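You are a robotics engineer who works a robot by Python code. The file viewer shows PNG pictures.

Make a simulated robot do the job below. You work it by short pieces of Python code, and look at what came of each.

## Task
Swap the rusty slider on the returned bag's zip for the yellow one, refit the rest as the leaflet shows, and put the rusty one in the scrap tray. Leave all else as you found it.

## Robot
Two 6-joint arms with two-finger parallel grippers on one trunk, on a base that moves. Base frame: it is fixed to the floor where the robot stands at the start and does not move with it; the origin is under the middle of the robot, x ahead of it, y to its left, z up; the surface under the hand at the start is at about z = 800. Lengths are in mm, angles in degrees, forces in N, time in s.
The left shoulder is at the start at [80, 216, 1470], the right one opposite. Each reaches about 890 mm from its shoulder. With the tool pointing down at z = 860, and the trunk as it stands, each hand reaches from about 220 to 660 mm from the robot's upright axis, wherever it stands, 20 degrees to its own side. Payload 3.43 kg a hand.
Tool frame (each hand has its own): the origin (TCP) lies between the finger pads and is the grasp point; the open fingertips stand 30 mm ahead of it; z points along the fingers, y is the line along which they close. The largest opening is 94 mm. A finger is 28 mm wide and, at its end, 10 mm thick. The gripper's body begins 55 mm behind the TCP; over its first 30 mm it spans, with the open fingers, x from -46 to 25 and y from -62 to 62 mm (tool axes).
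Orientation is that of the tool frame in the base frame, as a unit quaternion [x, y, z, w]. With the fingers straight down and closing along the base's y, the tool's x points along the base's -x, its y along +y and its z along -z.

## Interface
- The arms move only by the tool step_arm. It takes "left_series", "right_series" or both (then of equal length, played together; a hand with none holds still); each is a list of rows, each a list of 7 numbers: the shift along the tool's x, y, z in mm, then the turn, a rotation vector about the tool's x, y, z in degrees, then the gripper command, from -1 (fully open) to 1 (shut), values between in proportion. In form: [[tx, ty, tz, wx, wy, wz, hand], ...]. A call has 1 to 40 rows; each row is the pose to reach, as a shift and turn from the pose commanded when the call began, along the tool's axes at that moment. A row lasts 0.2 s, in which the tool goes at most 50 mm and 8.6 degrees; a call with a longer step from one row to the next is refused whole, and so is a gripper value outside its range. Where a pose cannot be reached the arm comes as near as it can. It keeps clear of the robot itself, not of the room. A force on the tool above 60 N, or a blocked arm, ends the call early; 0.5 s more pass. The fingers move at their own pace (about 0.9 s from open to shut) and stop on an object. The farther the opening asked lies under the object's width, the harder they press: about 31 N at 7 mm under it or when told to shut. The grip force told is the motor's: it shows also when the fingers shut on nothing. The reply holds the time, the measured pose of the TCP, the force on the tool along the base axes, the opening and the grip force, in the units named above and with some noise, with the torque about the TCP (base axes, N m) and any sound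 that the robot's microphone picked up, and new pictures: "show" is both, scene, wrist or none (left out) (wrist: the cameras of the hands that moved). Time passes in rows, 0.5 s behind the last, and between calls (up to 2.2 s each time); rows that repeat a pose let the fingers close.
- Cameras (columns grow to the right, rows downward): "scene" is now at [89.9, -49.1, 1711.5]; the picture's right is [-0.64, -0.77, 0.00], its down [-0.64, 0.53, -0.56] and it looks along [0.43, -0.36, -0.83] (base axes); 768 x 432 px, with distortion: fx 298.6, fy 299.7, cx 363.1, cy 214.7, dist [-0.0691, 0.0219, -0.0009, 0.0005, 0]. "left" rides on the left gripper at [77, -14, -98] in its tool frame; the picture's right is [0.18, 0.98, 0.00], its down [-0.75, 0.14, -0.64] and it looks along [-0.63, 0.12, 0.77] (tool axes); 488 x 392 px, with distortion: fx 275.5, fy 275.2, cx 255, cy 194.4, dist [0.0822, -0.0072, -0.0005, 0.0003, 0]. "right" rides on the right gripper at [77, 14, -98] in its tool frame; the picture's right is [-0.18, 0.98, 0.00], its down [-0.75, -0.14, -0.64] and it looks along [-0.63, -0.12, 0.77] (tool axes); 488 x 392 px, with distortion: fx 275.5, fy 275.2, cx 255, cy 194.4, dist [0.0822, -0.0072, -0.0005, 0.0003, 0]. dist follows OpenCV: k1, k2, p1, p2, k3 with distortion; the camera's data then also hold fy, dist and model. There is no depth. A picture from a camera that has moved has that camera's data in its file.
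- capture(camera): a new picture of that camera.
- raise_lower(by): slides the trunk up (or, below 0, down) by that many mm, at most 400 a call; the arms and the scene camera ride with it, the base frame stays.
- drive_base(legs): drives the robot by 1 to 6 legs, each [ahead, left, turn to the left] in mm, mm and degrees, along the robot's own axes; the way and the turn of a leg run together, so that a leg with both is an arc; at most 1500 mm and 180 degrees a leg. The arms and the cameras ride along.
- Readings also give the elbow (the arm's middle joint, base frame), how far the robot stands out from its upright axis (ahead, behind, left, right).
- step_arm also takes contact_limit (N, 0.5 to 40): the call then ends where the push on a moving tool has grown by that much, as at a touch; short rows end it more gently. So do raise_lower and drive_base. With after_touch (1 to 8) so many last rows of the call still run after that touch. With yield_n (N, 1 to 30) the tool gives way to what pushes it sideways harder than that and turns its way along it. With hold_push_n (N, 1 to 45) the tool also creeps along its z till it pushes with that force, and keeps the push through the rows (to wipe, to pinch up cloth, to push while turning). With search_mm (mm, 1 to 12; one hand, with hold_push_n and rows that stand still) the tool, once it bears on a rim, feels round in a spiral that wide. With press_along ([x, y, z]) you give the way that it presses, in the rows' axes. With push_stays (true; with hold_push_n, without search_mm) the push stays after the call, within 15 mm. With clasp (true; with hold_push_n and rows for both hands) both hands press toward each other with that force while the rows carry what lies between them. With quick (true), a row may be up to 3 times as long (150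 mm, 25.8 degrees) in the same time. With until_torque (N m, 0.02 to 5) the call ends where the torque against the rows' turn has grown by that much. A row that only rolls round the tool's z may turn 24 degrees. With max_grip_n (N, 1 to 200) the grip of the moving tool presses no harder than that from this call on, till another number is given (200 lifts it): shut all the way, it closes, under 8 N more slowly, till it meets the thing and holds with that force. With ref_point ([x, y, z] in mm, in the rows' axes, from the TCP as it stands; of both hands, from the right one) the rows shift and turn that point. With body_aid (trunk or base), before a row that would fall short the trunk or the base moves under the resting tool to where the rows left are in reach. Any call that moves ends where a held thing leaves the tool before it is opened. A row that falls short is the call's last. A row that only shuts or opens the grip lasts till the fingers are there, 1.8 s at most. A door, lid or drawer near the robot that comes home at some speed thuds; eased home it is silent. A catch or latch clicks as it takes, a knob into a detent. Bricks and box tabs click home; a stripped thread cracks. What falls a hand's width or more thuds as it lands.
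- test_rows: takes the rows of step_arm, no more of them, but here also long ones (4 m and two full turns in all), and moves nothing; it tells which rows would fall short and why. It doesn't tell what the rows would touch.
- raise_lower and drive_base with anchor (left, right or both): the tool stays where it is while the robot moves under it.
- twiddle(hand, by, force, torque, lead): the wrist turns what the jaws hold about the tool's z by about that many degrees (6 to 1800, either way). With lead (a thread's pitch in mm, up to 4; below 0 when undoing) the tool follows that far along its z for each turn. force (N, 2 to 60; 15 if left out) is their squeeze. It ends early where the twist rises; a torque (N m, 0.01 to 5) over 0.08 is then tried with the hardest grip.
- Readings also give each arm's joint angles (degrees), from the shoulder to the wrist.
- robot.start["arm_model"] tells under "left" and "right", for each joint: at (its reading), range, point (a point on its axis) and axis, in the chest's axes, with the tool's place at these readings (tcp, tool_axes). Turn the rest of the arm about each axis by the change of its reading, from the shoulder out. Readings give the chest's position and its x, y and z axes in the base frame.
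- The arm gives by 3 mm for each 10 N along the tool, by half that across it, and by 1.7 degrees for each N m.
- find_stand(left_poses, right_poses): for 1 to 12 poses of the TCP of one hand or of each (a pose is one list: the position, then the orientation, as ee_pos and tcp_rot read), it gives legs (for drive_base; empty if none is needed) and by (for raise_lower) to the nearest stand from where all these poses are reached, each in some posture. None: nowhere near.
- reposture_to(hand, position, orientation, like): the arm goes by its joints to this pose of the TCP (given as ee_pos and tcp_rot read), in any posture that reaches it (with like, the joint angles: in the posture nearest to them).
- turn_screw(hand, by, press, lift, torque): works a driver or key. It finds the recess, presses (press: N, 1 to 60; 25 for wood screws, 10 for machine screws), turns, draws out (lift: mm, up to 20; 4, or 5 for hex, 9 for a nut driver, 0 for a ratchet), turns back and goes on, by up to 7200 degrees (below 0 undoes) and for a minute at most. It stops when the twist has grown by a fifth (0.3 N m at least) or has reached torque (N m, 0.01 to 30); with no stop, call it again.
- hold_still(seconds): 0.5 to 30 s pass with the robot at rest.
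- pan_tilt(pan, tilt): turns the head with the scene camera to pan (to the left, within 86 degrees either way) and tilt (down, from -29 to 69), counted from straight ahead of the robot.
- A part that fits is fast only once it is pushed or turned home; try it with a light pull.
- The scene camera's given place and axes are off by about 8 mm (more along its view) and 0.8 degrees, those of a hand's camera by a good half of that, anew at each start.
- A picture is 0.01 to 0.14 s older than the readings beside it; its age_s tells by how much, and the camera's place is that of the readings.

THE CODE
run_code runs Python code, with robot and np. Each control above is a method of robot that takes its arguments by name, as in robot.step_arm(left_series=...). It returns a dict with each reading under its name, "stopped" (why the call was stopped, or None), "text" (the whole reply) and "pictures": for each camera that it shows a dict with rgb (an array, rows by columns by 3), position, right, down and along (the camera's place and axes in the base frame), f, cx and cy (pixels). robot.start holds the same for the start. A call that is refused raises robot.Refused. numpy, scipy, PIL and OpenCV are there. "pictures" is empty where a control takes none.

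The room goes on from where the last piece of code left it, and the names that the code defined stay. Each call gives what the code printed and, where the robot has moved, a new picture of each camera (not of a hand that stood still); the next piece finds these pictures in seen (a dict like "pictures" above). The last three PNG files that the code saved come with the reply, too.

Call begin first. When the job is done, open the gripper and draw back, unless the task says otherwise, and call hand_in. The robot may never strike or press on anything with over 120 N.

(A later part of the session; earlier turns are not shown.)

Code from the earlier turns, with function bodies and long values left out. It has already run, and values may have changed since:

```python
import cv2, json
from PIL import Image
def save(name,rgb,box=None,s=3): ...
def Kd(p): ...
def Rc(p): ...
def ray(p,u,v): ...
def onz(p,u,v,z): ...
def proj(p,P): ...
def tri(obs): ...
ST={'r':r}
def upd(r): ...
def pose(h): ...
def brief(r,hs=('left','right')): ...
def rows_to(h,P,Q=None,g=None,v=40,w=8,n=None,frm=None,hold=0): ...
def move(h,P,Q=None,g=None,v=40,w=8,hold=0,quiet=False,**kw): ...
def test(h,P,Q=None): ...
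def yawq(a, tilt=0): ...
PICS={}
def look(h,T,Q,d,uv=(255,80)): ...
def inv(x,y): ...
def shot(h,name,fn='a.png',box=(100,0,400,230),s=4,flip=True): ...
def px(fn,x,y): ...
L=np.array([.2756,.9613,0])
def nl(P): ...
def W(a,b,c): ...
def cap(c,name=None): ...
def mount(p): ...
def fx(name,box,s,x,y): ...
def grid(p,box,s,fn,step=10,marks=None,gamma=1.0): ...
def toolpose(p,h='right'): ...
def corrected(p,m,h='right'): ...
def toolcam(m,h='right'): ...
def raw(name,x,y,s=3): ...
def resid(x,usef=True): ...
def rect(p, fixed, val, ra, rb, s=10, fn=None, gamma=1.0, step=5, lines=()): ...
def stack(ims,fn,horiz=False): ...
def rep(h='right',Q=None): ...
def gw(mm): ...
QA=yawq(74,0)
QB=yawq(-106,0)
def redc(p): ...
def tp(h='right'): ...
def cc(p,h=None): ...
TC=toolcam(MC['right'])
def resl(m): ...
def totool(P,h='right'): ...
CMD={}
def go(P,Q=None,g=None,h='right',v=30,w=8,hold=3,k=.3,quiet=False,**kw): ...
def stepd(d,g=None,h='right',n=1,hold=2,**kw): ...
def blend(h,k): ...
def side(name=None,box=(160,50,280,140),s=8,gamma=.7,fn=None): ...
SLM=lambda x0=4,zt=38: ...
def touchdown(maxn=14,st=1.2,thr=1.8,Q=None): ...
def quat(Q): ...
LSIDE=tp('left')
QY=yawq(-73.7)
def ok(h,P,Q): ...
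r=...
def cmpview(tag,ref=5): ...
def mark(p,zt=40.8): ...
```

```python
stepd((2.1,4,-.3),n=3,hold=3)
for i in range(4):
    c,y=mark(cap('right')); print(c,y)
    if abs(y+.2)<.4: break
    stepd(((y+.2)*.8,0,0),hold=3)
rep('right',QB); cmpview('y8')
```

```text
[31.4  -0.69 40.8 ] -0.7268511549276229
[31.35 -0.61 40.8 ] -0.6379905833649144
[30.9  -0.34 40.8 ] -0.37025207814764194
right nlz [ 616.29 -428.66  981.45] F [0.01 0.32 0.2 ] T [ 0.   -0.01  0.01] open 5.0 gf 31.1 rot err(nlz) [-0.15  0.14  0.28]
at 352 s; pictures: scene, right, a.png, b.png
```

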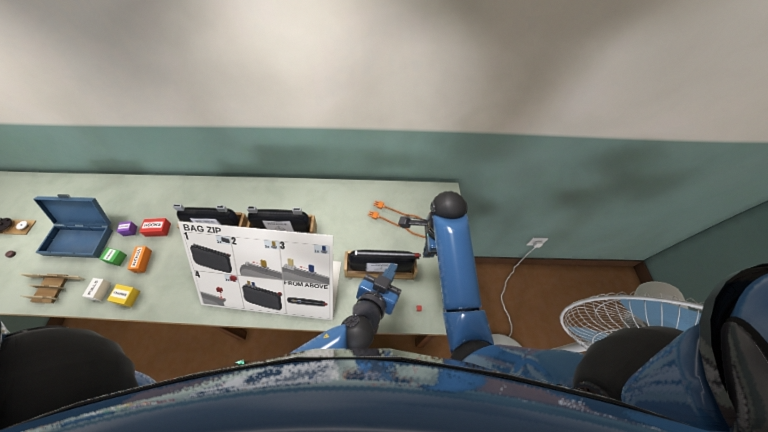

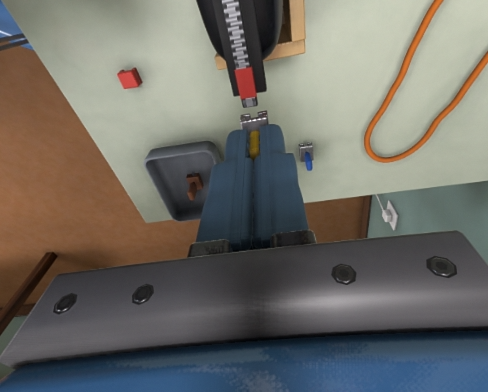

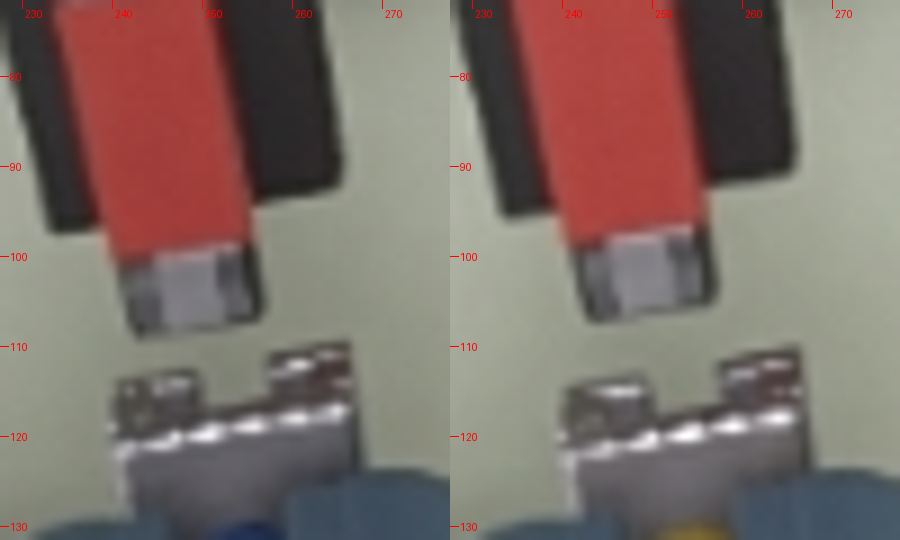

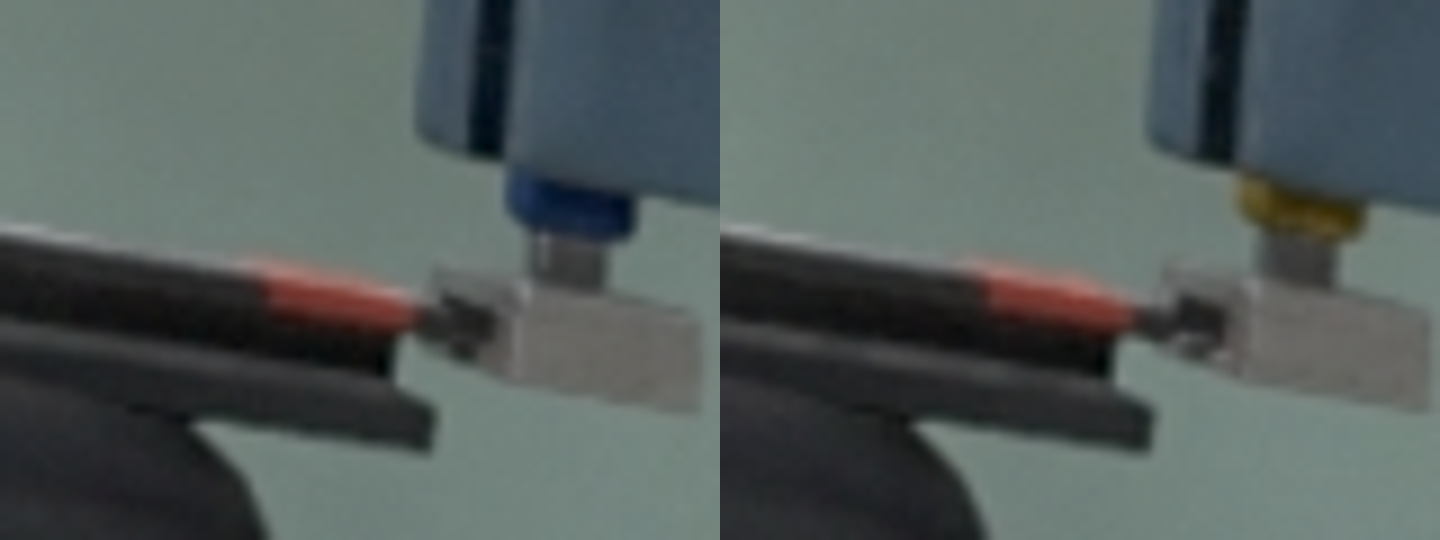

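```python
def thread(steps,tag):
    ims=[];ims2=[]
    for i,d in enumerate(steps):
        r=stepd(d,n=2,hold=3,contact_limit=4); rep('right',QB); p=cap('right',f'{tag}{i}')
        try: print('    mark',mark(p))
        except Exception as ex: pass
        ims.append(grid(p,(225,70,285,150),4,None)); ims2.append(side(box=(160,60,240,120),s=6))
        if r['stopped'] or abs(np.array(r['right_force'])@L)>3: break
    stack(ims,'a.png',True); stack(ims2,'b.png',True)
thread([(0,3,-.5),(0,3,0),(0,3,0)],'yt')
```

```text
right nlz [ 615.53 -425.2   981.9 ] F [-0.12  0.07 -0.5 ] T [-0.01 -0.01 -0.04] open 5.0 gf 30.9 rot err(nlz) [-0.14  0.17  0.26]
    mark (array([27.49,  0.23, 40.8 ]), np.float64(0.18752801303638225))
right nlz [ 615.45 -422.74  980.72] F [-0.03  0.1   0.1 ] T [-0.05 -0.01 -0.05] open 5.0 gf 30.7 rot err(nlz) [-0.12  0.18  0.26]
    mark (array([24.85,  0.04, 40.8 ]), np.float64(-0.0025812178475386194))
right nlz [ 615.18 -419.02  981.78] F [ 0.06 -0.19 -0.1 ] T [ 0.01 -0.01  0.01] open 5.0 gf 31.0 rot err(nlz) [-0.13  0.18  0.31]
    mark (array([21.41, -0.14, 40.8 ]), np.float64(-0.18799419703928014))
at 355 s; pictures: scene, right, a.png, b.png
```

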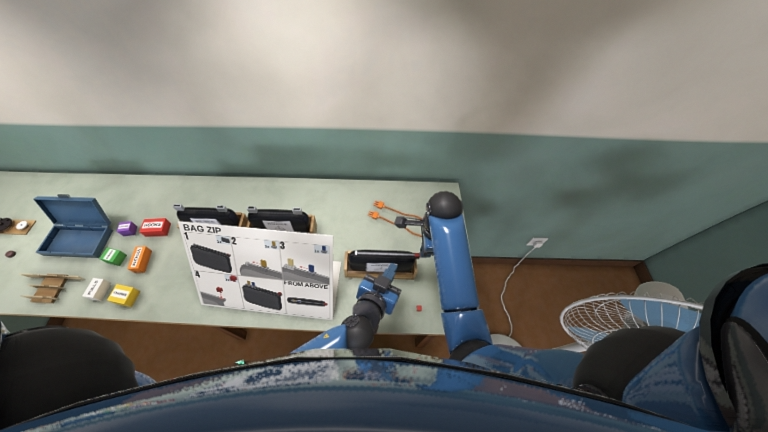

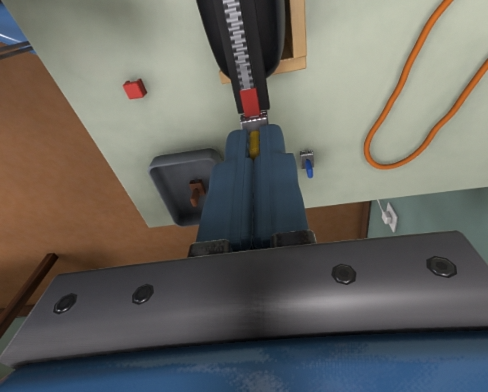

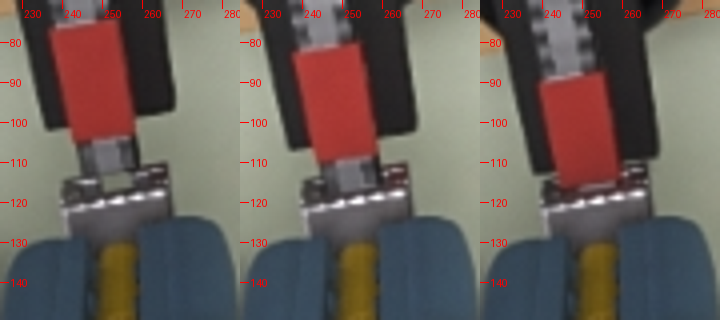

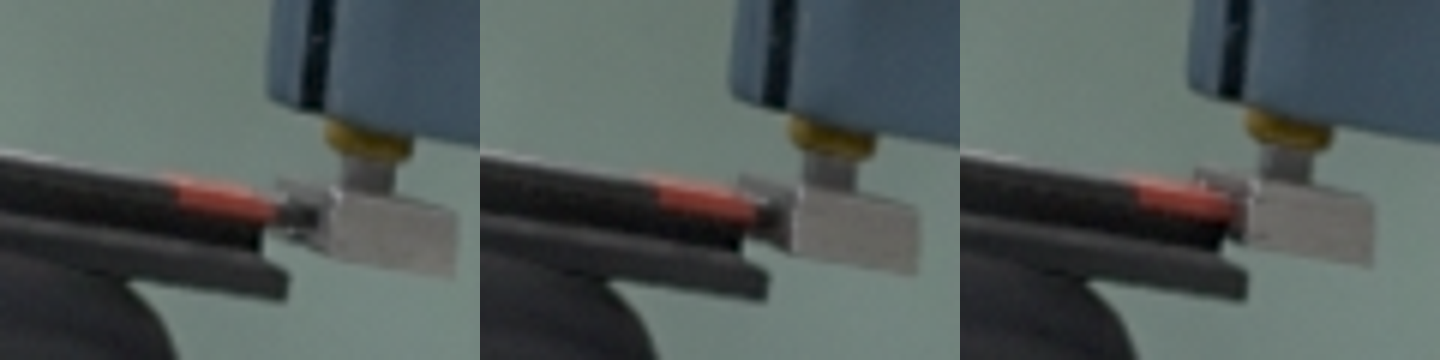

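```python
thread([(0,4,0),(0,8,0),(0,15,0)],'yu')
```

```text
right nlz [ 615.5  -415.28  982.12] F [-0.    0.73 -1.2 ] T [0.02 0.04 0.  ] open 5.0 gf 31.1 rot err(nlz) [-0.2   0.17  0.28]
    mark (array([19.13, -0.13, 40.8 ]), np.float64(-0.1756058402507044))
right nlz [ 615.36 -407.46  981.41] F [ 0.1   0.03 -0.2 ] T [-0.01  0.01  0.  ] open 5.0 gf 30.5 rot err(nlz) [-0.15  0.17  0.33]
    mark (array([15.18, -0.06, 40.8 ]), np.float64(-0.08771780677201324))
right nlz [ 615.34 -391.8   980.7 ] F [0.1  0.03 0.5 ] T [ 0.02 -0.05 -0.01] open 5.0 gf 31.1 rot err(nlz) [-0.12  0.12  0.28]
at 359 s; pictures: scene, right, a.png, b.png
```

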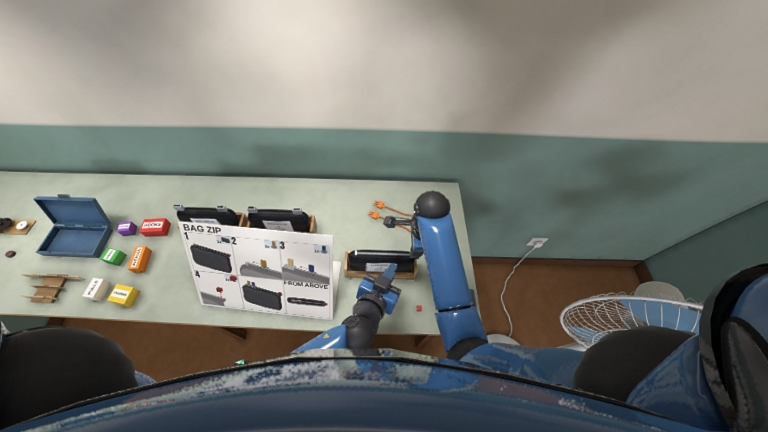

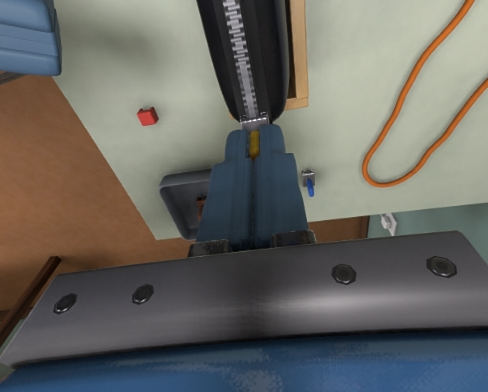

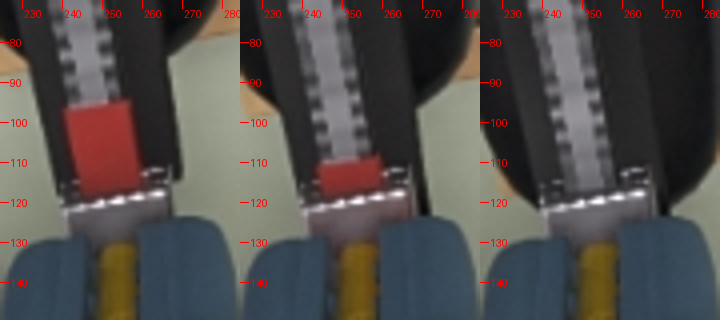

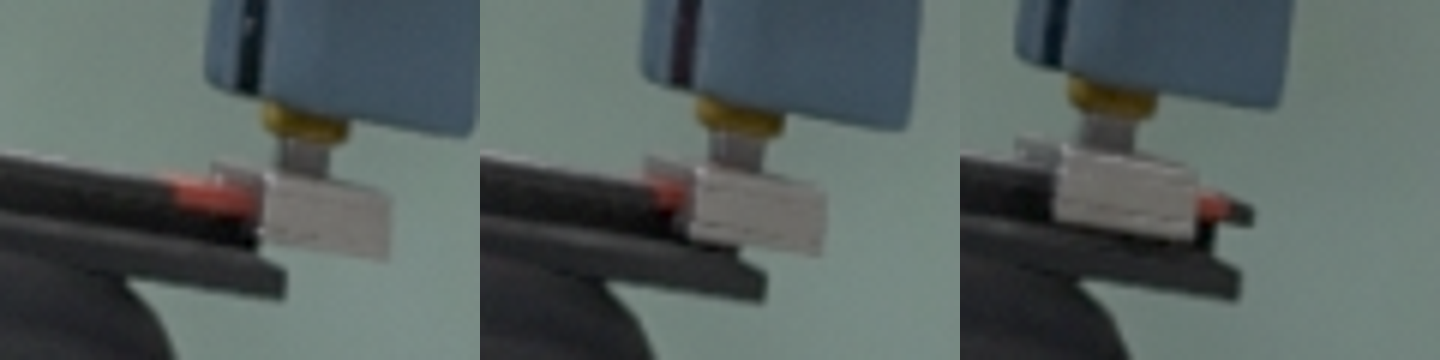

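```python
def slide_to(l,Q,st=20,dn=0.0,lim=4):
    while True:
        d=min(st,l-CMD['right'][0]@L)
        if d<.3: break
        r=stepd((dn*d,d,0),n=max(2,int(d//4)),hold=2,contact_limit=lim); rep('right',Q)
        if r['stopped']: break
def flipto(Q,l,n=615.3):
    c=nl(CMD['right'][0]); stepd((0,0,0),g=gw(30),hold=4)
    go(W(c[0],c[1],1015),v=15,quiet=True)
    go(W(616,-440,1015),quiet=True); go(W(616,-440,1015),yawq(-16),quiet=True); go(W(616,-440,1015),Q,quiet=True)
    go(W(n,l,1010),Q,v=25)
slide_to(-355,QB)
flipto(QA,-355)
p=cap('right','y9'); rect(cc(p),'z',944,(-320,-420),(635,600),s=10,step=10,lines=[('h',615.3)],fn='a.png');
```

```text
right nlz [ 616.16 -370.93  982.08] F [ 0.18  1.2  -0.1 ] T [ 0.    0.   -0.01] open 5.0 gf 30.5 rot err(nlz) [-0.17  0.15  0.26]
right nlz [ 615.45 -355.83  982.28] F [-0.07 -0.12  0.4 ] T [0.01 0.   0.  ] open 5.0 gf 30.6 rot err(nlz) [-0.09  0.11  0.25]
right nlz [ 615.01 -355.56 1010.07] F [-0.22 -0.69  0.  ] T [-0.01  0.01 -0.02] open 30.0 gf 0.0 rot err(nlz) [ 0.15 -0.13 -0.01]
at 374 s; pictures: scene, right, a.png
```

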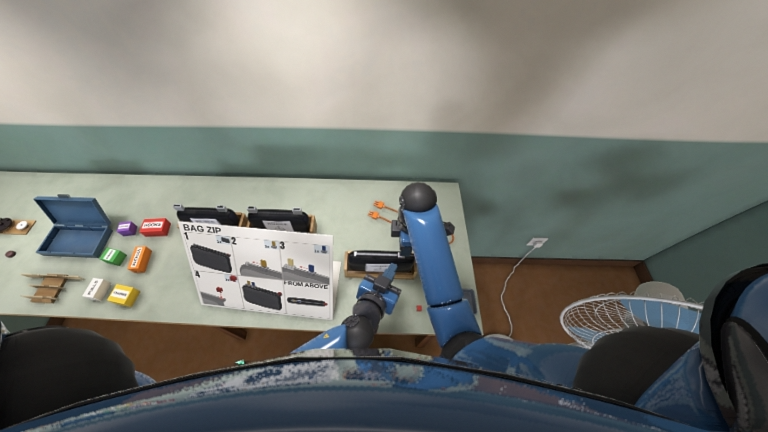

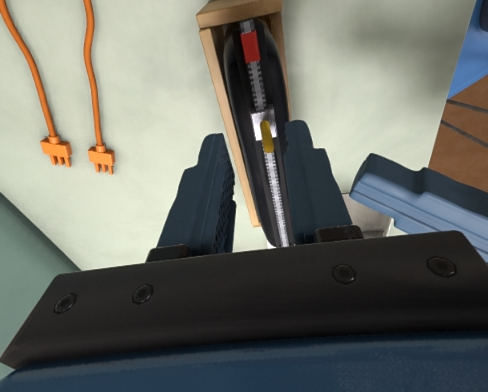

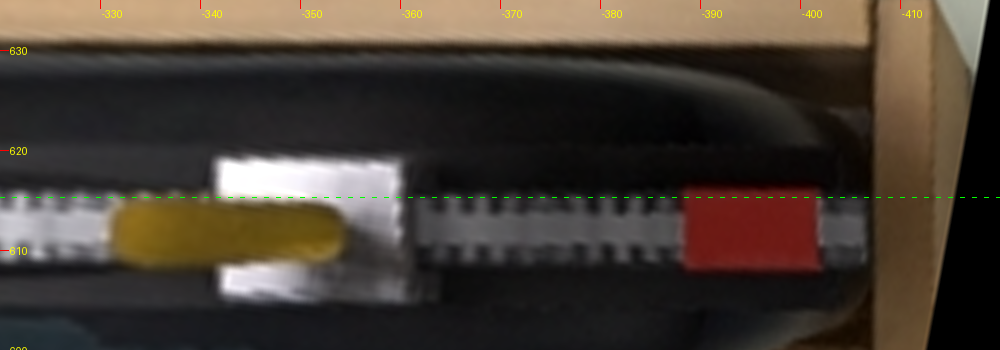

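```python
def tab(p,col):
    a=p['rgb'][110:200,232:284].astype(float); R_,G_,B_=a[...,0],a[...,1],a[...,2]; s=R_+G_+B_+10
    f=((np.minimum(R_,G_)-B_)/s>.14) if col=='y' else (((B_-np.maximum(R_,G_))/s>.17))
    n_,lab,st,cen=cv2.connectedComponentsWithStats(f.astype(np.uint8)); k=1+np.argmax(st[1:,4])
    u,v=cen[k]+[232,110]; return onz(TC,u,v,18),st[k,4]
print(tab(PICS['y5'],'y'),tab(PICS['blue_rel'],'b'),tab(PICS['b2'],'b'),tab(PICS['b1'],'b'))
go(W(613.5,-355,981),QA,v=8,contact_limit=4)
p=cap('right','y10'); print(tab(p,'y')); grid(p,(220,95,300,200),8,'a.png',marks=proj(TC,SLM(-4,37)));
```

```text
(array([ 6.43,  0.76, 18.  ]), np.int32(475)) (array([ 6.51, -0.04, 18.  ]), np.int32(384)) (array([-0.53,  1.27, 18.  ]), np.int32(388)) (array([-0.49,  3.39, 18.  ]), np.int32(387))
right nlz [ 613.08 -355.68  981.54] F [-0.12  0.07 -0.8 ] T [-0.03  0.01  0.03] open 30.0 gf 0.2 rot err(nlz) [ 0.13 -0.13 -0.02]
(array([-1.05,  3.41, 18.  ]), np.int32(390))
at 376 s; pictures: scene, right, a.png
```

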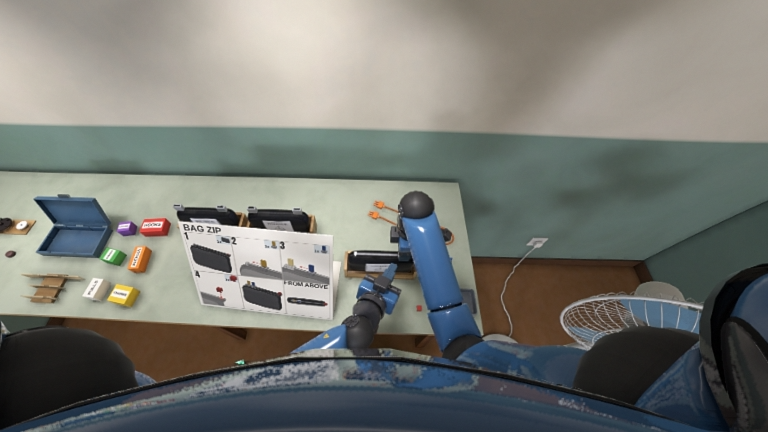

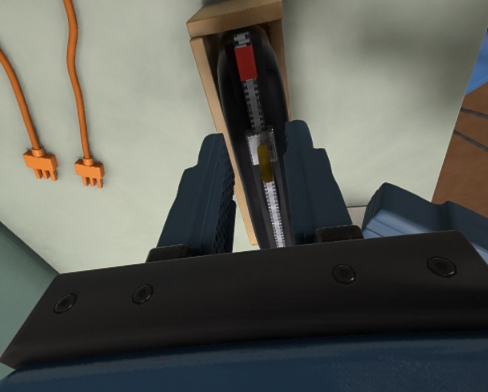

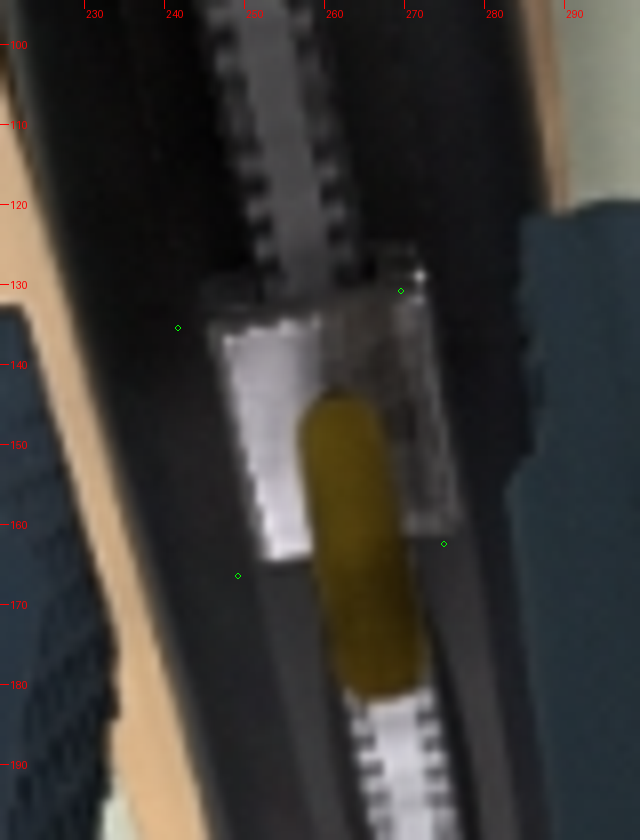

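```python
p=cap('left','sy10')
stack([grid(PICS['sy8'],(170,0,488,150),4,None,step=20,gamma=.7),grid(p,(170,0,488,150),4,None,step=20,gamma=.7)],'a.png')
stack([rect(cc(PICS[k]),'z',870,(-340,-440),(665,575),s=6,step=10) for k in ('top1','y9')],'b.png',True)
```

```text
at 376 s; pictures: a.png, b.png
```

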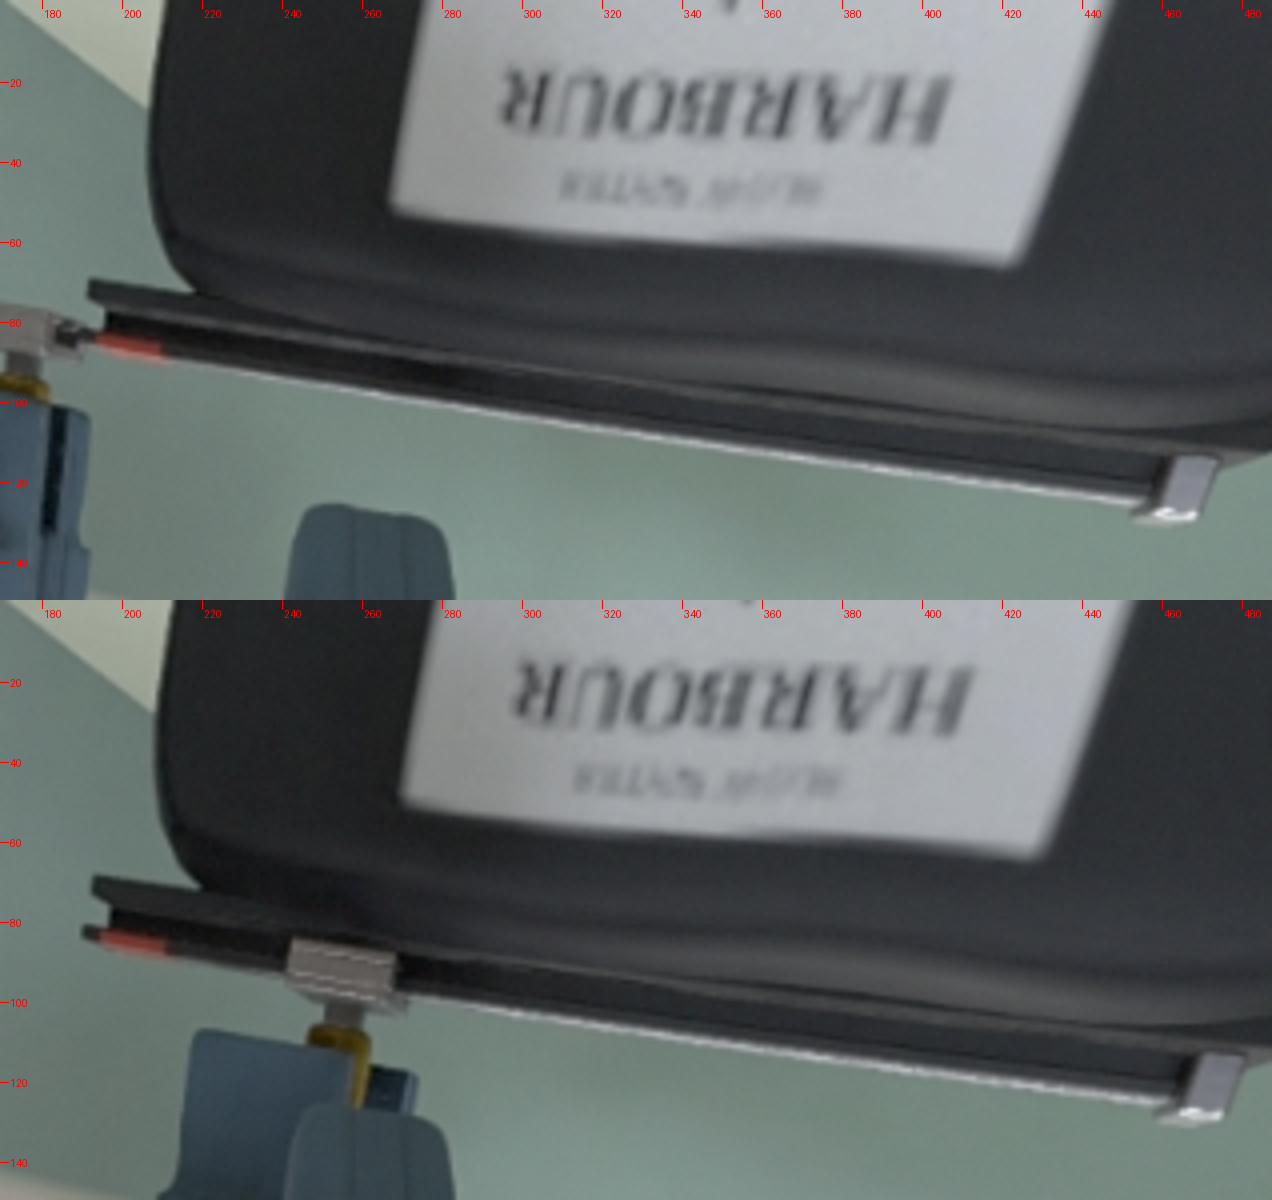

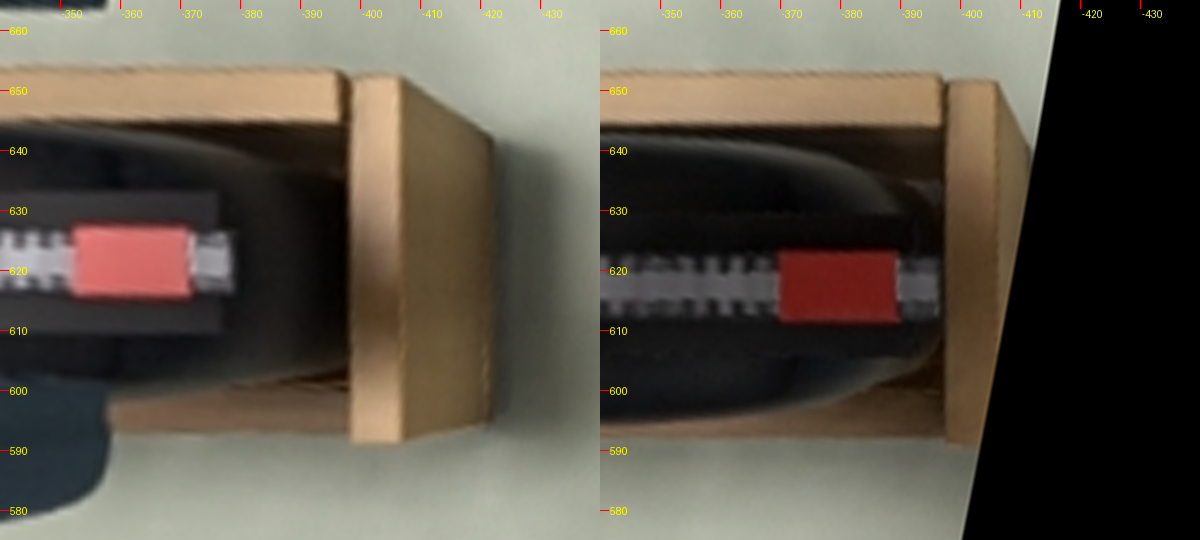

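```python
stepd((-2.8,0,-.5),n=2,hold=3); p=cap('right'); print(tab(p,'y'))
stepd((0,0,0),g=gw(14)); stepd((0,0,0),g=1,hold=3); rep('right',QA)
stepd((4.5,0,0),n=4,hold=3,contact_limit=4); rep('right',QA)
p=cap('left','sy11')
slide_to(-260,QA)
p2=cap('left','sy12')
stack([grid(q,(170,40,488,150),4,None,step=20,gamma=.7) for q in (PICS['sy8'],p,p2)],'a.png')
```

```text
(array([-0.96,  0.53, 18.  ]), np.int32(373))
right nlz [ 610.41 -354.38  981.69] F [0.82 0.03 1.  ] T [ 0.05 -0.05  0.02] open 4.8 gf 31.3 rot err(nlz) [ 0.16 -0.15 -0.02]
right nlz [ 614.62 -353.68  982.13] F [-0.96 -0.28  0.6 ] T [ 0.01  0.02 -0.01] open 4.8 gf 30.8 rot err(nlz) [ 0.08 -0.15 -0.04]
right nlz [ 613.88 -334.05  981.7 ] F [-0.58  0.56  0.4 ] T [ 0.04  0.02 -0.02] open 4.8 gf 30.8 rot err(nlz) [ 0.1  -0.12  0.01]
right nlz [ 614.32 -315.18  982.1 ] F [-0.16 -0.88  0.5 ] T [0.01 0.03 0.01] open 4.8 gf 30.4 rot err(nlz) [ 0.11 -0.13 -0.03]
right nlz [ 615.11 -294.06  982.72] F [-0.51  0.69 -0.6 ] T [0.01 0.03 0.03] open 4.8 gf 30.5 rot err(nlz) [ 0.12 -0.12 -0.03]
right nlz [ 615.72 -287.53  981.84] F [0.74 0.32 0.9 ] T [0.03 0.01 0.  ] open 4.8 gf 31.1 rot err(nlz) [ 0.17 -0.15 -0.04]
STOPPED stopped in row 4 (right hand): the force on the tool changed by as much as was asked; the commanded pose now lies on the row's line, as far along as the tool got
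  > stopped in row 4 (right hand): the force on the tool changed by as much as was asked; the commanded pose now lies on the row's line, as far along as the tool got
at 387 s; pictures: scene, right, a.png
```

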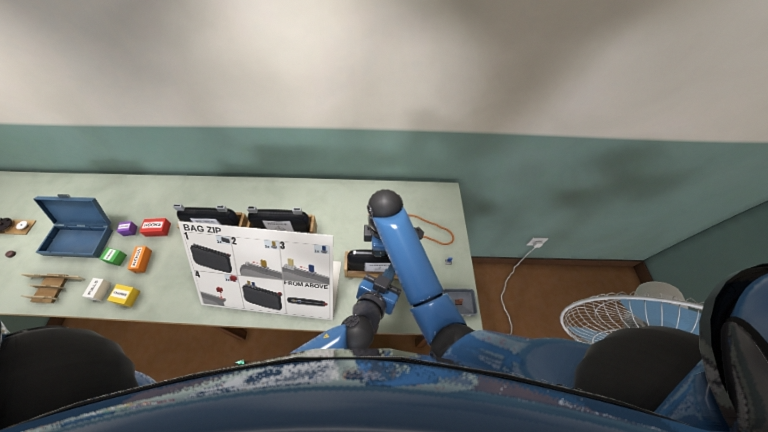

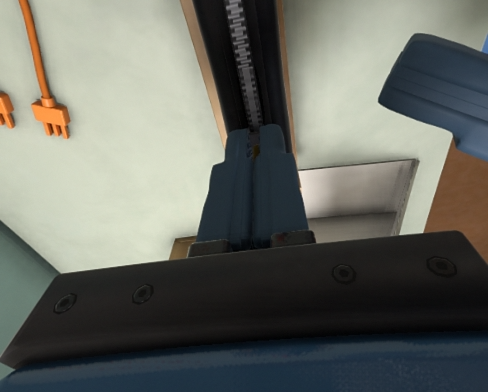

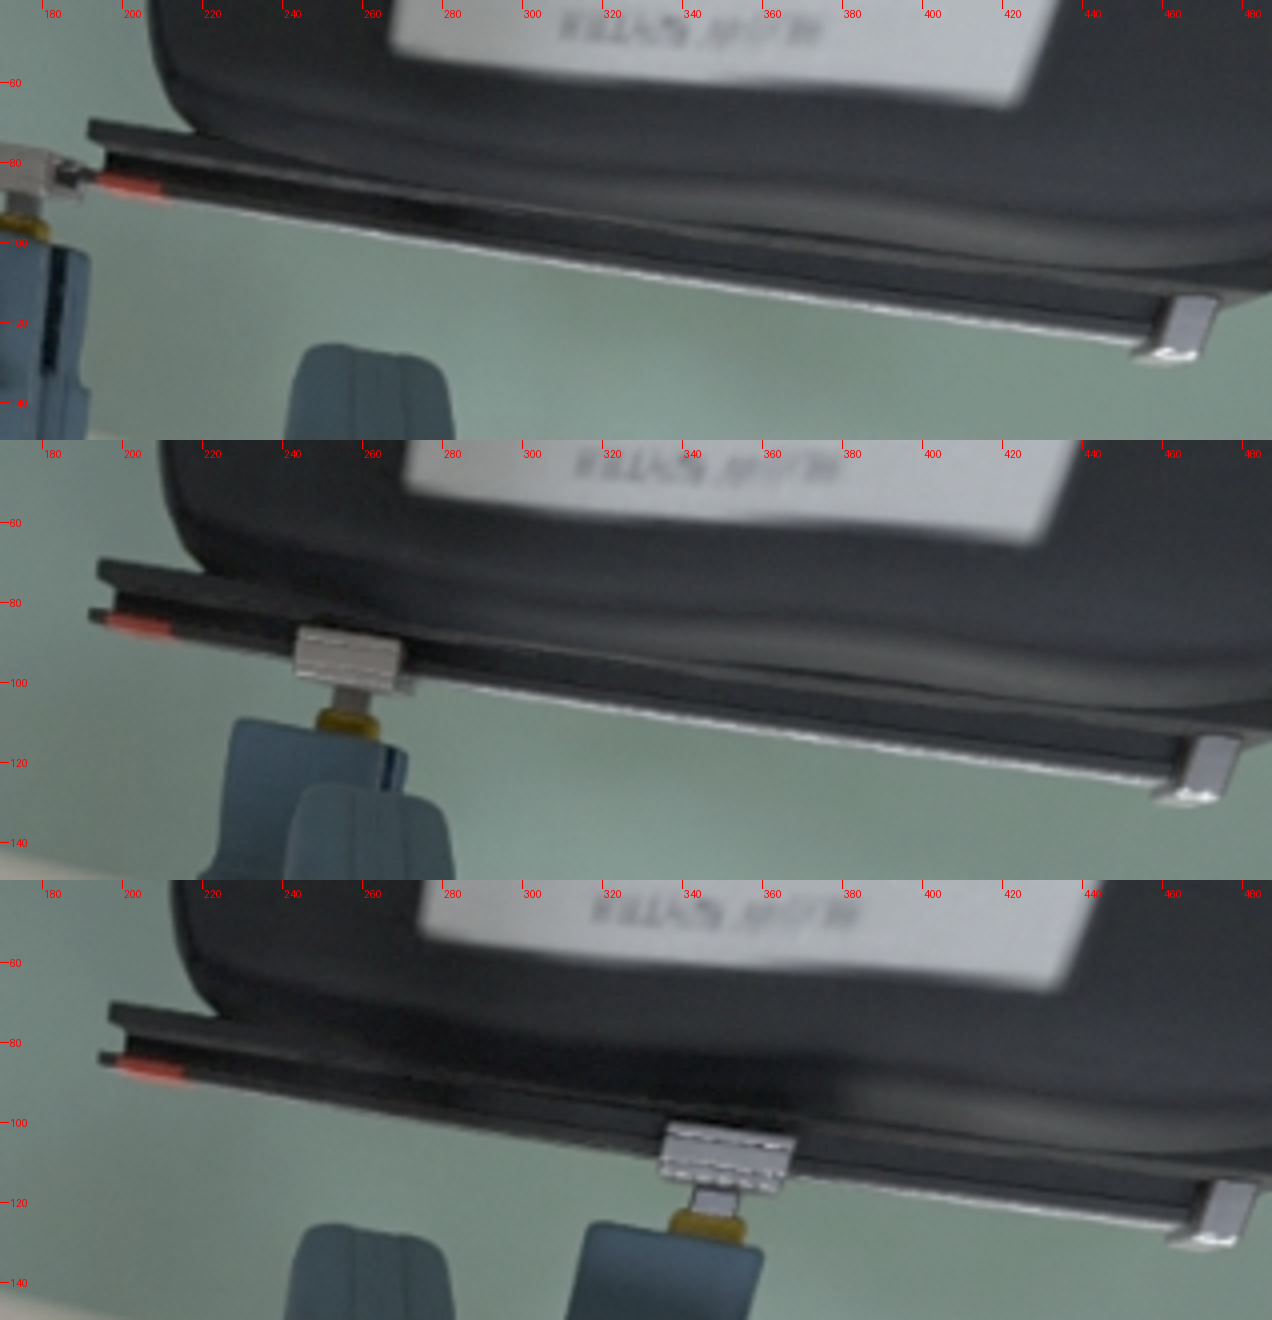

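```python
def mf(h='right'):
    r=ST['r']; return nl(r.get(h+'_mean force',r[h+'_force']))
def redpos(p):
    a=p['rgb'][60:110,175:240].astype(float); w=np.clip(a[...,0]-np.maximum(a[...,1],a[...,2])-20,0,None); yy,xx=np.mgrid[60:110,175:240]
    return np.array([(w*xx).sum(),(w*yy).sum()])/w.sum()
print([redpos(PICS[k]) for k in ('sy8','sy10','sy11','sy12')])
r=stepd((0,0,-1),hold=4); print(mf(),redpos(cap('left')))
for i in range(4):
    r=stepd((0,6,0),n=3,hold=4,contact_limit=5); rep('right',QA); print('   ',mf(),redpos(cap('left')))
    if r['stopped']: break
p=cap('left','sy13'); grid(p,(170,40,488,150),4,'a.png',step=20,gamma=.7);
```

```text
[array([202.3 ,  86.49]), array([202.74,  85.43]), array([204.58,  86.19]), array([207.48,  87.4 ])]
[-0.32  0.96  4.99] [207.44  87.07]
right nlz [ 613.34 -281.73  981.65] F [-0.34 -0.62  3.  ] T [-0.01 -0.    0.01] open 4.8 gf 30.8 rot err(nlz) [ 0.06 -0.15 -0.11]
    [-0.3  -0.99  3.46] [207.28  86.9 ]
right nlz [ 613.98 -275.25  981.11] F [-0.62  0.34  0.9 ] T [0.02 0.03 0.  ] open 4.8 gf 30.8 rot err(nlz) [ 0.12 -0.1  -0.01]
    [-0.28 -0.11  1.06] [207.27  87.03]
right nlz [ 614.34 -269.03  982.2 ] F [ 0.48 -0.59  2.3 ] T [ 0.   -0.01 -0.03] open 4.8 gf 30.6 rot err(nlz) [ 0.01 -0.17 -0.15]
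    [-0.35 -0.96  2.78] [207.56  87.15]
right nlz [ 614.58 -263.41  981.34] F [ 0.14 -0.48  4.  ] T [-0.01 -0.   -0.01] open 4.8 gf 31.6 rot err(nlz) [ 0.17 -0.19 -0.01]
    [-0.1  -1.02  2.78] [207.97  87.36]
at 395 s; pictures: scene, right, a.png
```

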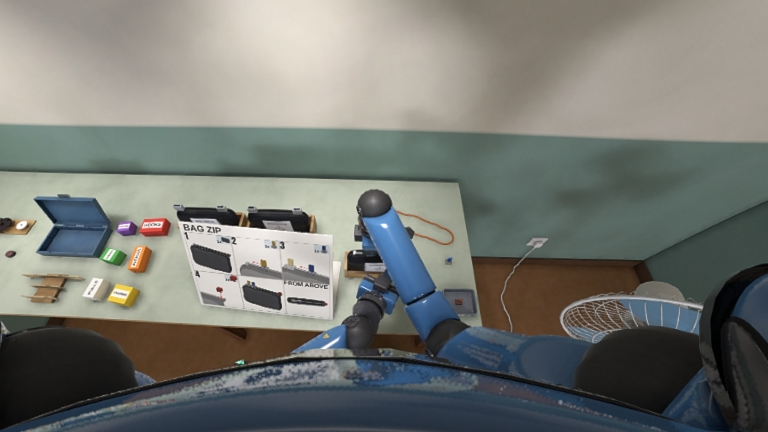

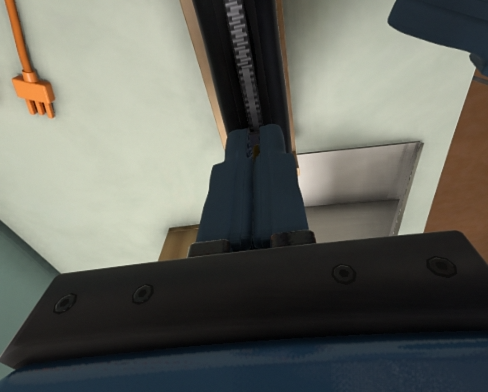

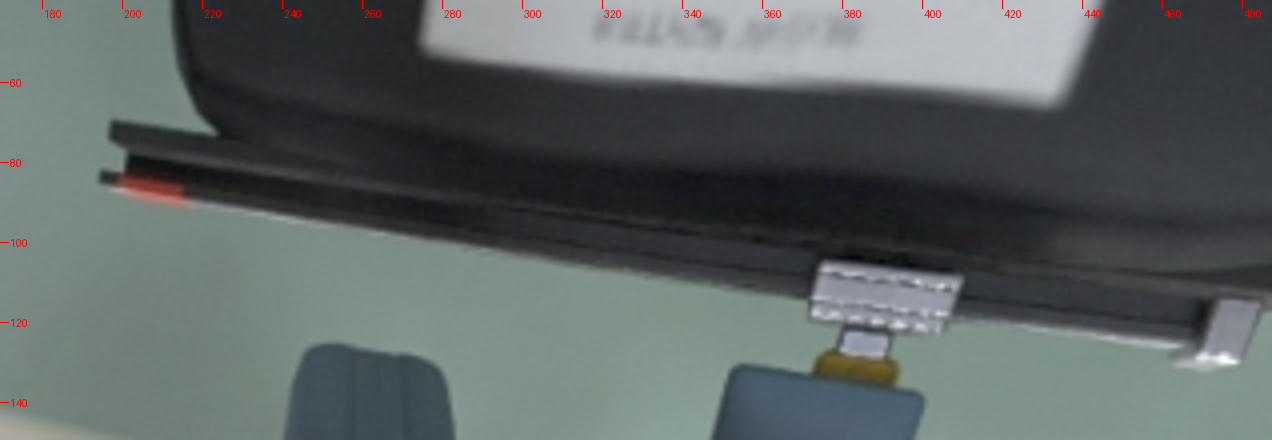

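```python
r=stepd((0,0,.6),hold=3)
ims=[]
for d in (10,10,5,3):
    r=stepd((0,d,0),n=3,hold=4,contact_limit=6); rep('right',QA); p=cap('left'); print('   ',mf(),redpos(p))
    ims.append(grid(p,(400,90,488,150),4,None,step=20,gamma=.7))
    if r['stopped'] or mf()[1]<-2.5: break
stack(ims,'a.png',True)
```

```text
right nlz [ 614.   -252.75  981.99] F [0.23 1.   0.7 ] T [ 0.03 -0.02  0.01] open 4.8 gf 30.7 rot err(nlz) [ 0.18 -0.16 -0.03]
    [0.03 0.05 0.42] [207.26  87.11]
right nlz [ 614.38 -243.57  981.62] F [-0.44 -1.37  3.9 ] T [-0.03 -0.01  0.01] open 4.8 gf 30.4 rot err(nlz) [ 0.15 -0.28 -0.05]
    [ 0.05 -0.85  2.67] [207.6   87.19]
right nlz [ 614.66 -238.69  982.29] F [-0.48 -1.59  3.  ] T [-0.04 -0.01 -0.01] open 4.8 gf 30.7 rot err(nlz) [ 0.1  -0.22 -0.11]
    [ 0.01 -1.08  2.7 ] [208.54  87.79]
right nlz [ 614.65 -236.15  982.3 ] F [ 0.51  0.04 -0.1 ] T [ 0.02 -0.01 -0.02] open 4.8 gf 31.3 rot err(nlz) [ 0.1  -0.15 -0.05]
    [-0.22  0.29  0.75] [208.04  87.54]
at 402 s; pictures: scene, right, a.png
```

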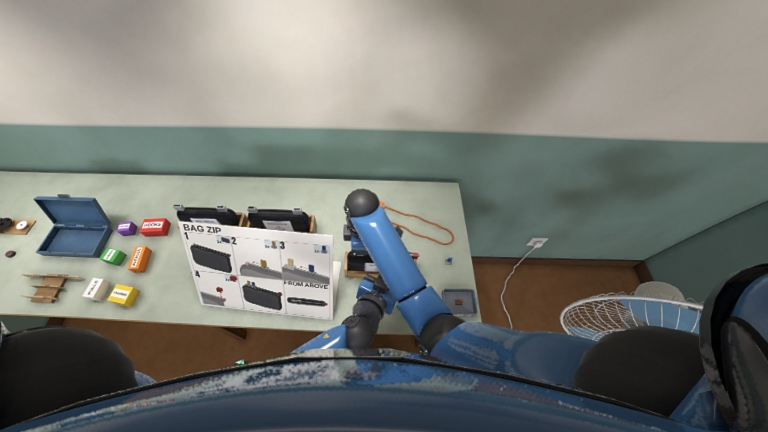

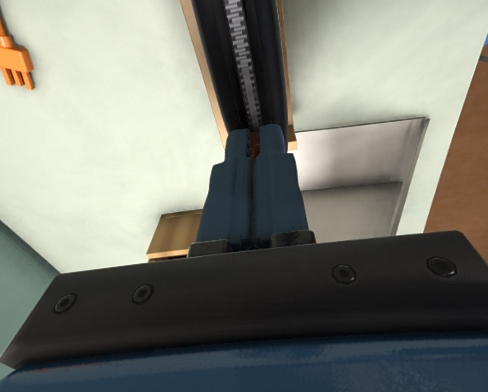

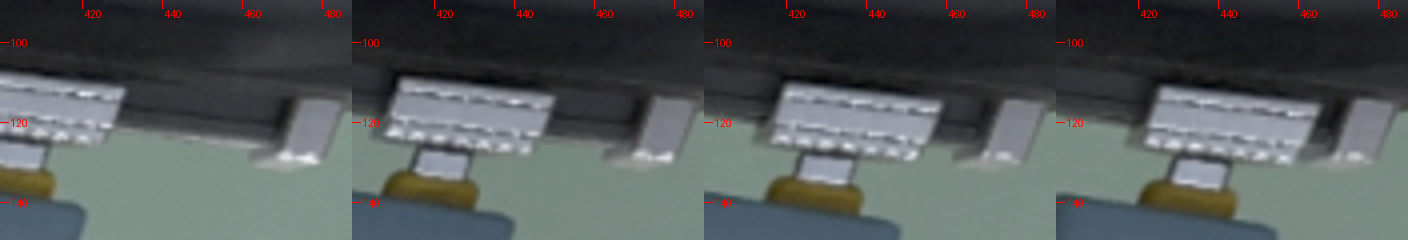

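```python
ims=[]
for d in (1.5,1.5,1.5,1.5):
    r=stepd((0,d,0),n=2,hold=4,contact_limit=6); rep('right',QA); p=cap('left'); rp=redpos(p); print('   ',mf(),rp)
    ims.append(grid(p,(430,100,488,145),6,None,step=10,gamma=.7))
    if r['stopped'] or mf()[1]<-2.5 or rp[0]>209.3: break
stack(ims,'a.png',True)
```

```text
right nlz [ 614.59 -235.14  982.18] F [-1.01 -2.27  2.3 ] T [-0.09  0.02 -0.01] open 4.8 gf 31.0 rot err(nlz) [ 0.05 -0.2  -0.03]
    [-0.15 -0.85  3.26] [208.45  87.93]
right nlz [ 614.91 -233.59  982.4 ] F [0.03 0.63 0.9 ] T [ 0.02 -0.02 -0.01] open 4.8 gf 30.9 rot err(nlz) [ 0.14 -0.12 -0.03]
    [-0.19 -0.23  0.79] [207.92  87.5 ]
right nlz [ 614.88 -231.76  981.2 ] F [ 0.56 -1.61  0.8 ] T [-0.1   0.01  0.  ] open 4.8 gf 31.8 rot err(nlz) [-0.09 -0.13 -0.03]
    [-0.15 -2.02  0.94] [208.64  88.84]
right nlz [ 615.02 -231.51  982.23] F [ 0.07 -3.52  1.5 ] T [-0.21 -0.03 -0.01] open 4.8 gf 31.2 rot err(nlz) [-0.23 -0.19 -0.08]
    [ 0.28 -3.42  1.04] [209.57  93.11]
at 408 s; pictures: scene, right, a.png
```

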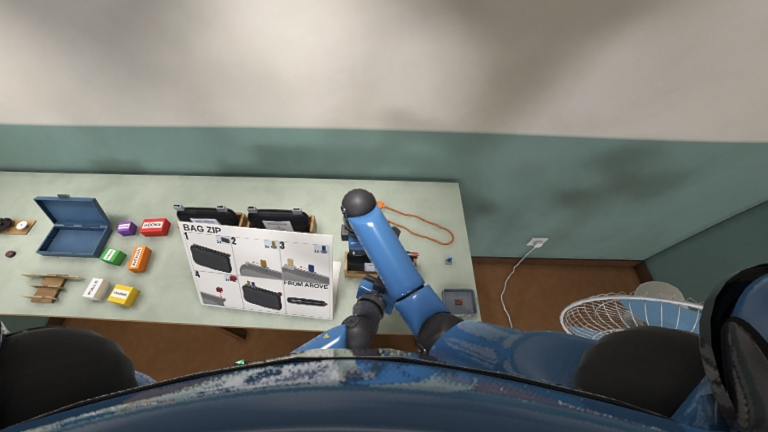

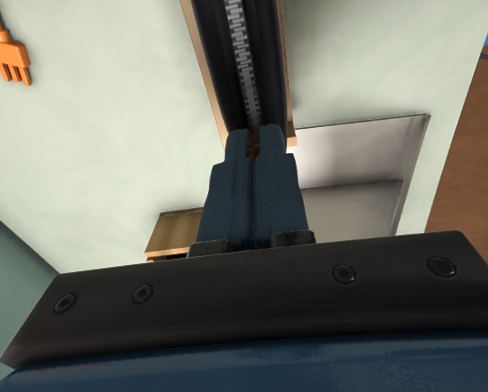

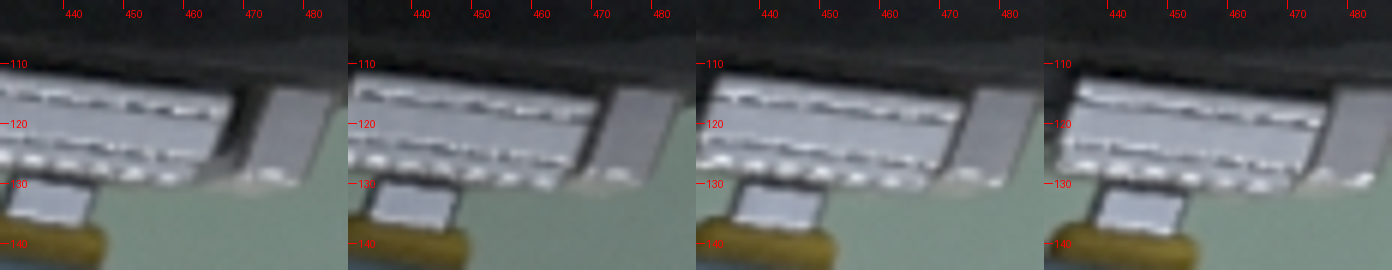

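```python
ims=[]
for d in (-1.3,-1.2):
    r=stepd((0,d,0),n=2,hold=4); p=cap('left'); rp=redpos(p); print('   ',mf(),rp)
    ims.append(grid(p,(430,100,488,145),6,None,step=10,gamma=.7))
stepd((0,0,0),g=gw(9),hold=2); stepd((0,0,0),g=gw(30),hold=3)
p=cap('left'); print(redpos(p)); ims.append(grid(p,(430,100,488,145),6,None,step=10,gamma=.7))
go(W(615,-236,1015),QA,v=10)
p=cap('left','sy14'); print(redpos(p)); ims.append(grid(p,(430,100,488,145),6,None,step=10,gamma=.7))
stack(ims,'a.png',True)
cap('right','y11'); go(W(615,-400,1020),QA,quiet=True); cap('right','y12')
stack([rect(cc(PICS[k]),'z',941.5,(-200,-420),(635,600),s=6,step=10,lines=[('h',615)]) for k in ('y11','y12')],'b.png')
```

```text
[-0.43 -3.35  3.11] [209.76  93.21]
    [-0.21 -1.36  2.77] [208.61  92.12]
[203.28  84.28]
right nlz [ 615.52 -236.82 1014.81] F [-0.15  0.16 -0.2 ] T [-0.01 -0.02 -0.01] open 29.7 gf 0.0 rot err(nlz) [ 0.09  0.26 -0.01]
[203.16  84.18]
at 416 s; pictures: scene, right, a.png, b.png
```

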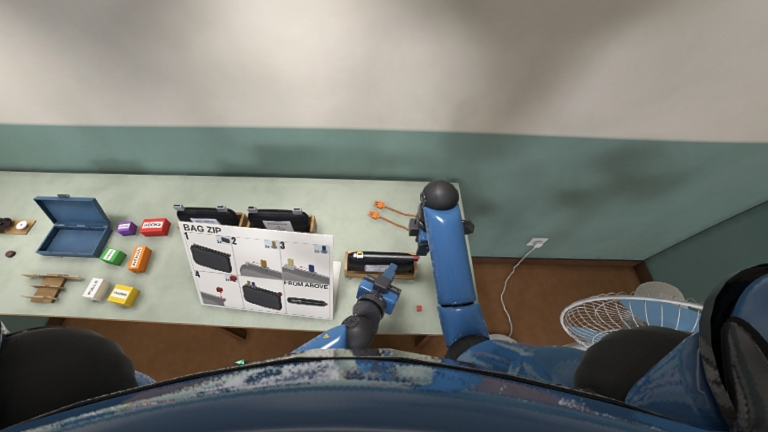

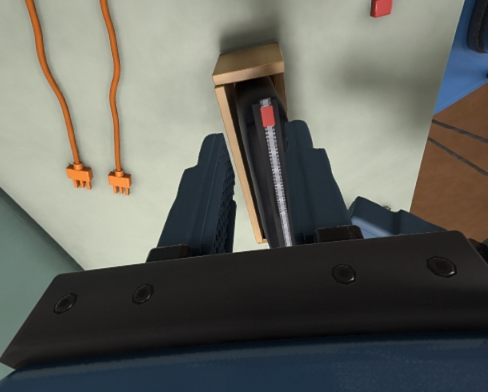

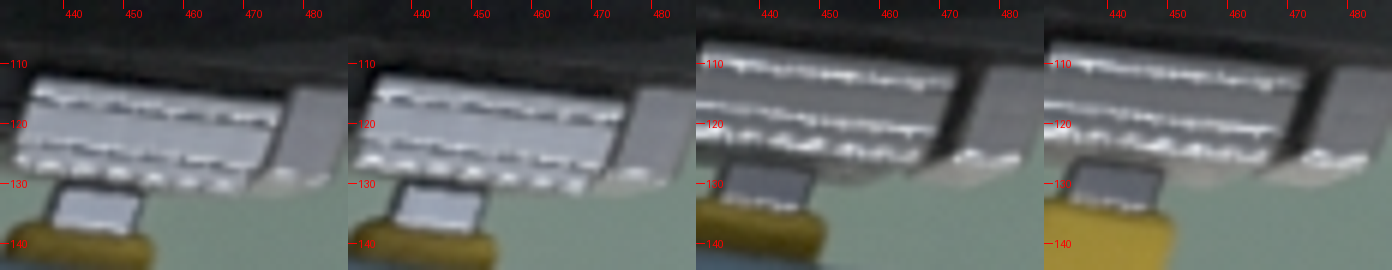

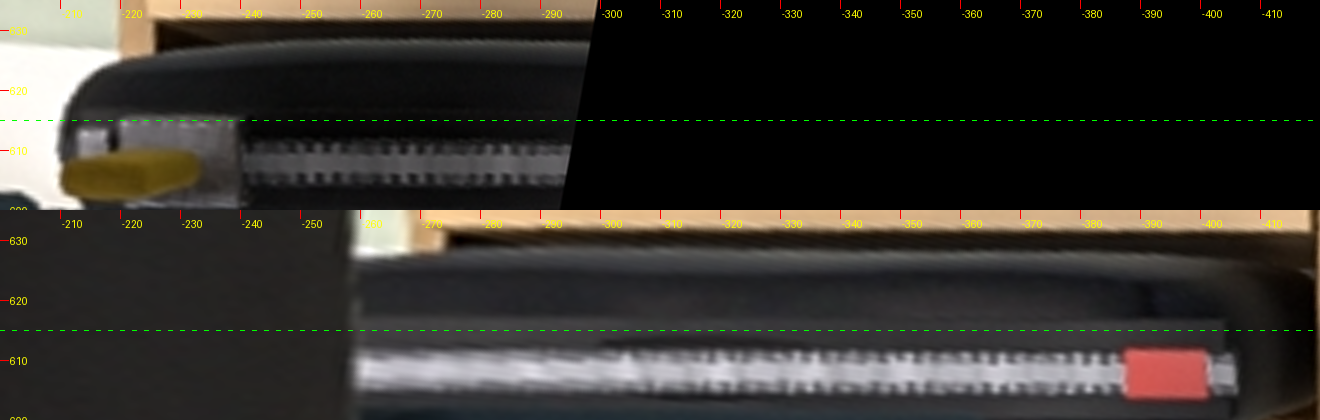

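```python
Qe=yawq(74,-40); P=look('right',W(612,-402,925),Qe,175,(255,130)); print(nl(P))
if ok('right',P+W(0,-10,30),Qe):
    go(P+W(0,-10,30),Qe,g=-1,v=20,quiet=True); go(P,Qe,v=10,contact_limit=4)
p=cap('right','end2')
stack([rect(cc(PICS[k]),'l',-402,(575,665),(960,850),s=7,step=10,gamma=.6,lines=[('v',617)]) for k in ('red3b','end2')],'a.png',True)
```

```text
[ 614.68 -439.36  971.84]
right nlz [ 613.18 -439.97  972.04] F [ 0.38  0.11 -0.5 ] T [-0.02 -0.02  0.  ] open 94.2 gf 0.0 rot err(nlz) [0.   0.09 0.02]
at 420 s; pictures: scene, right, a.png
```

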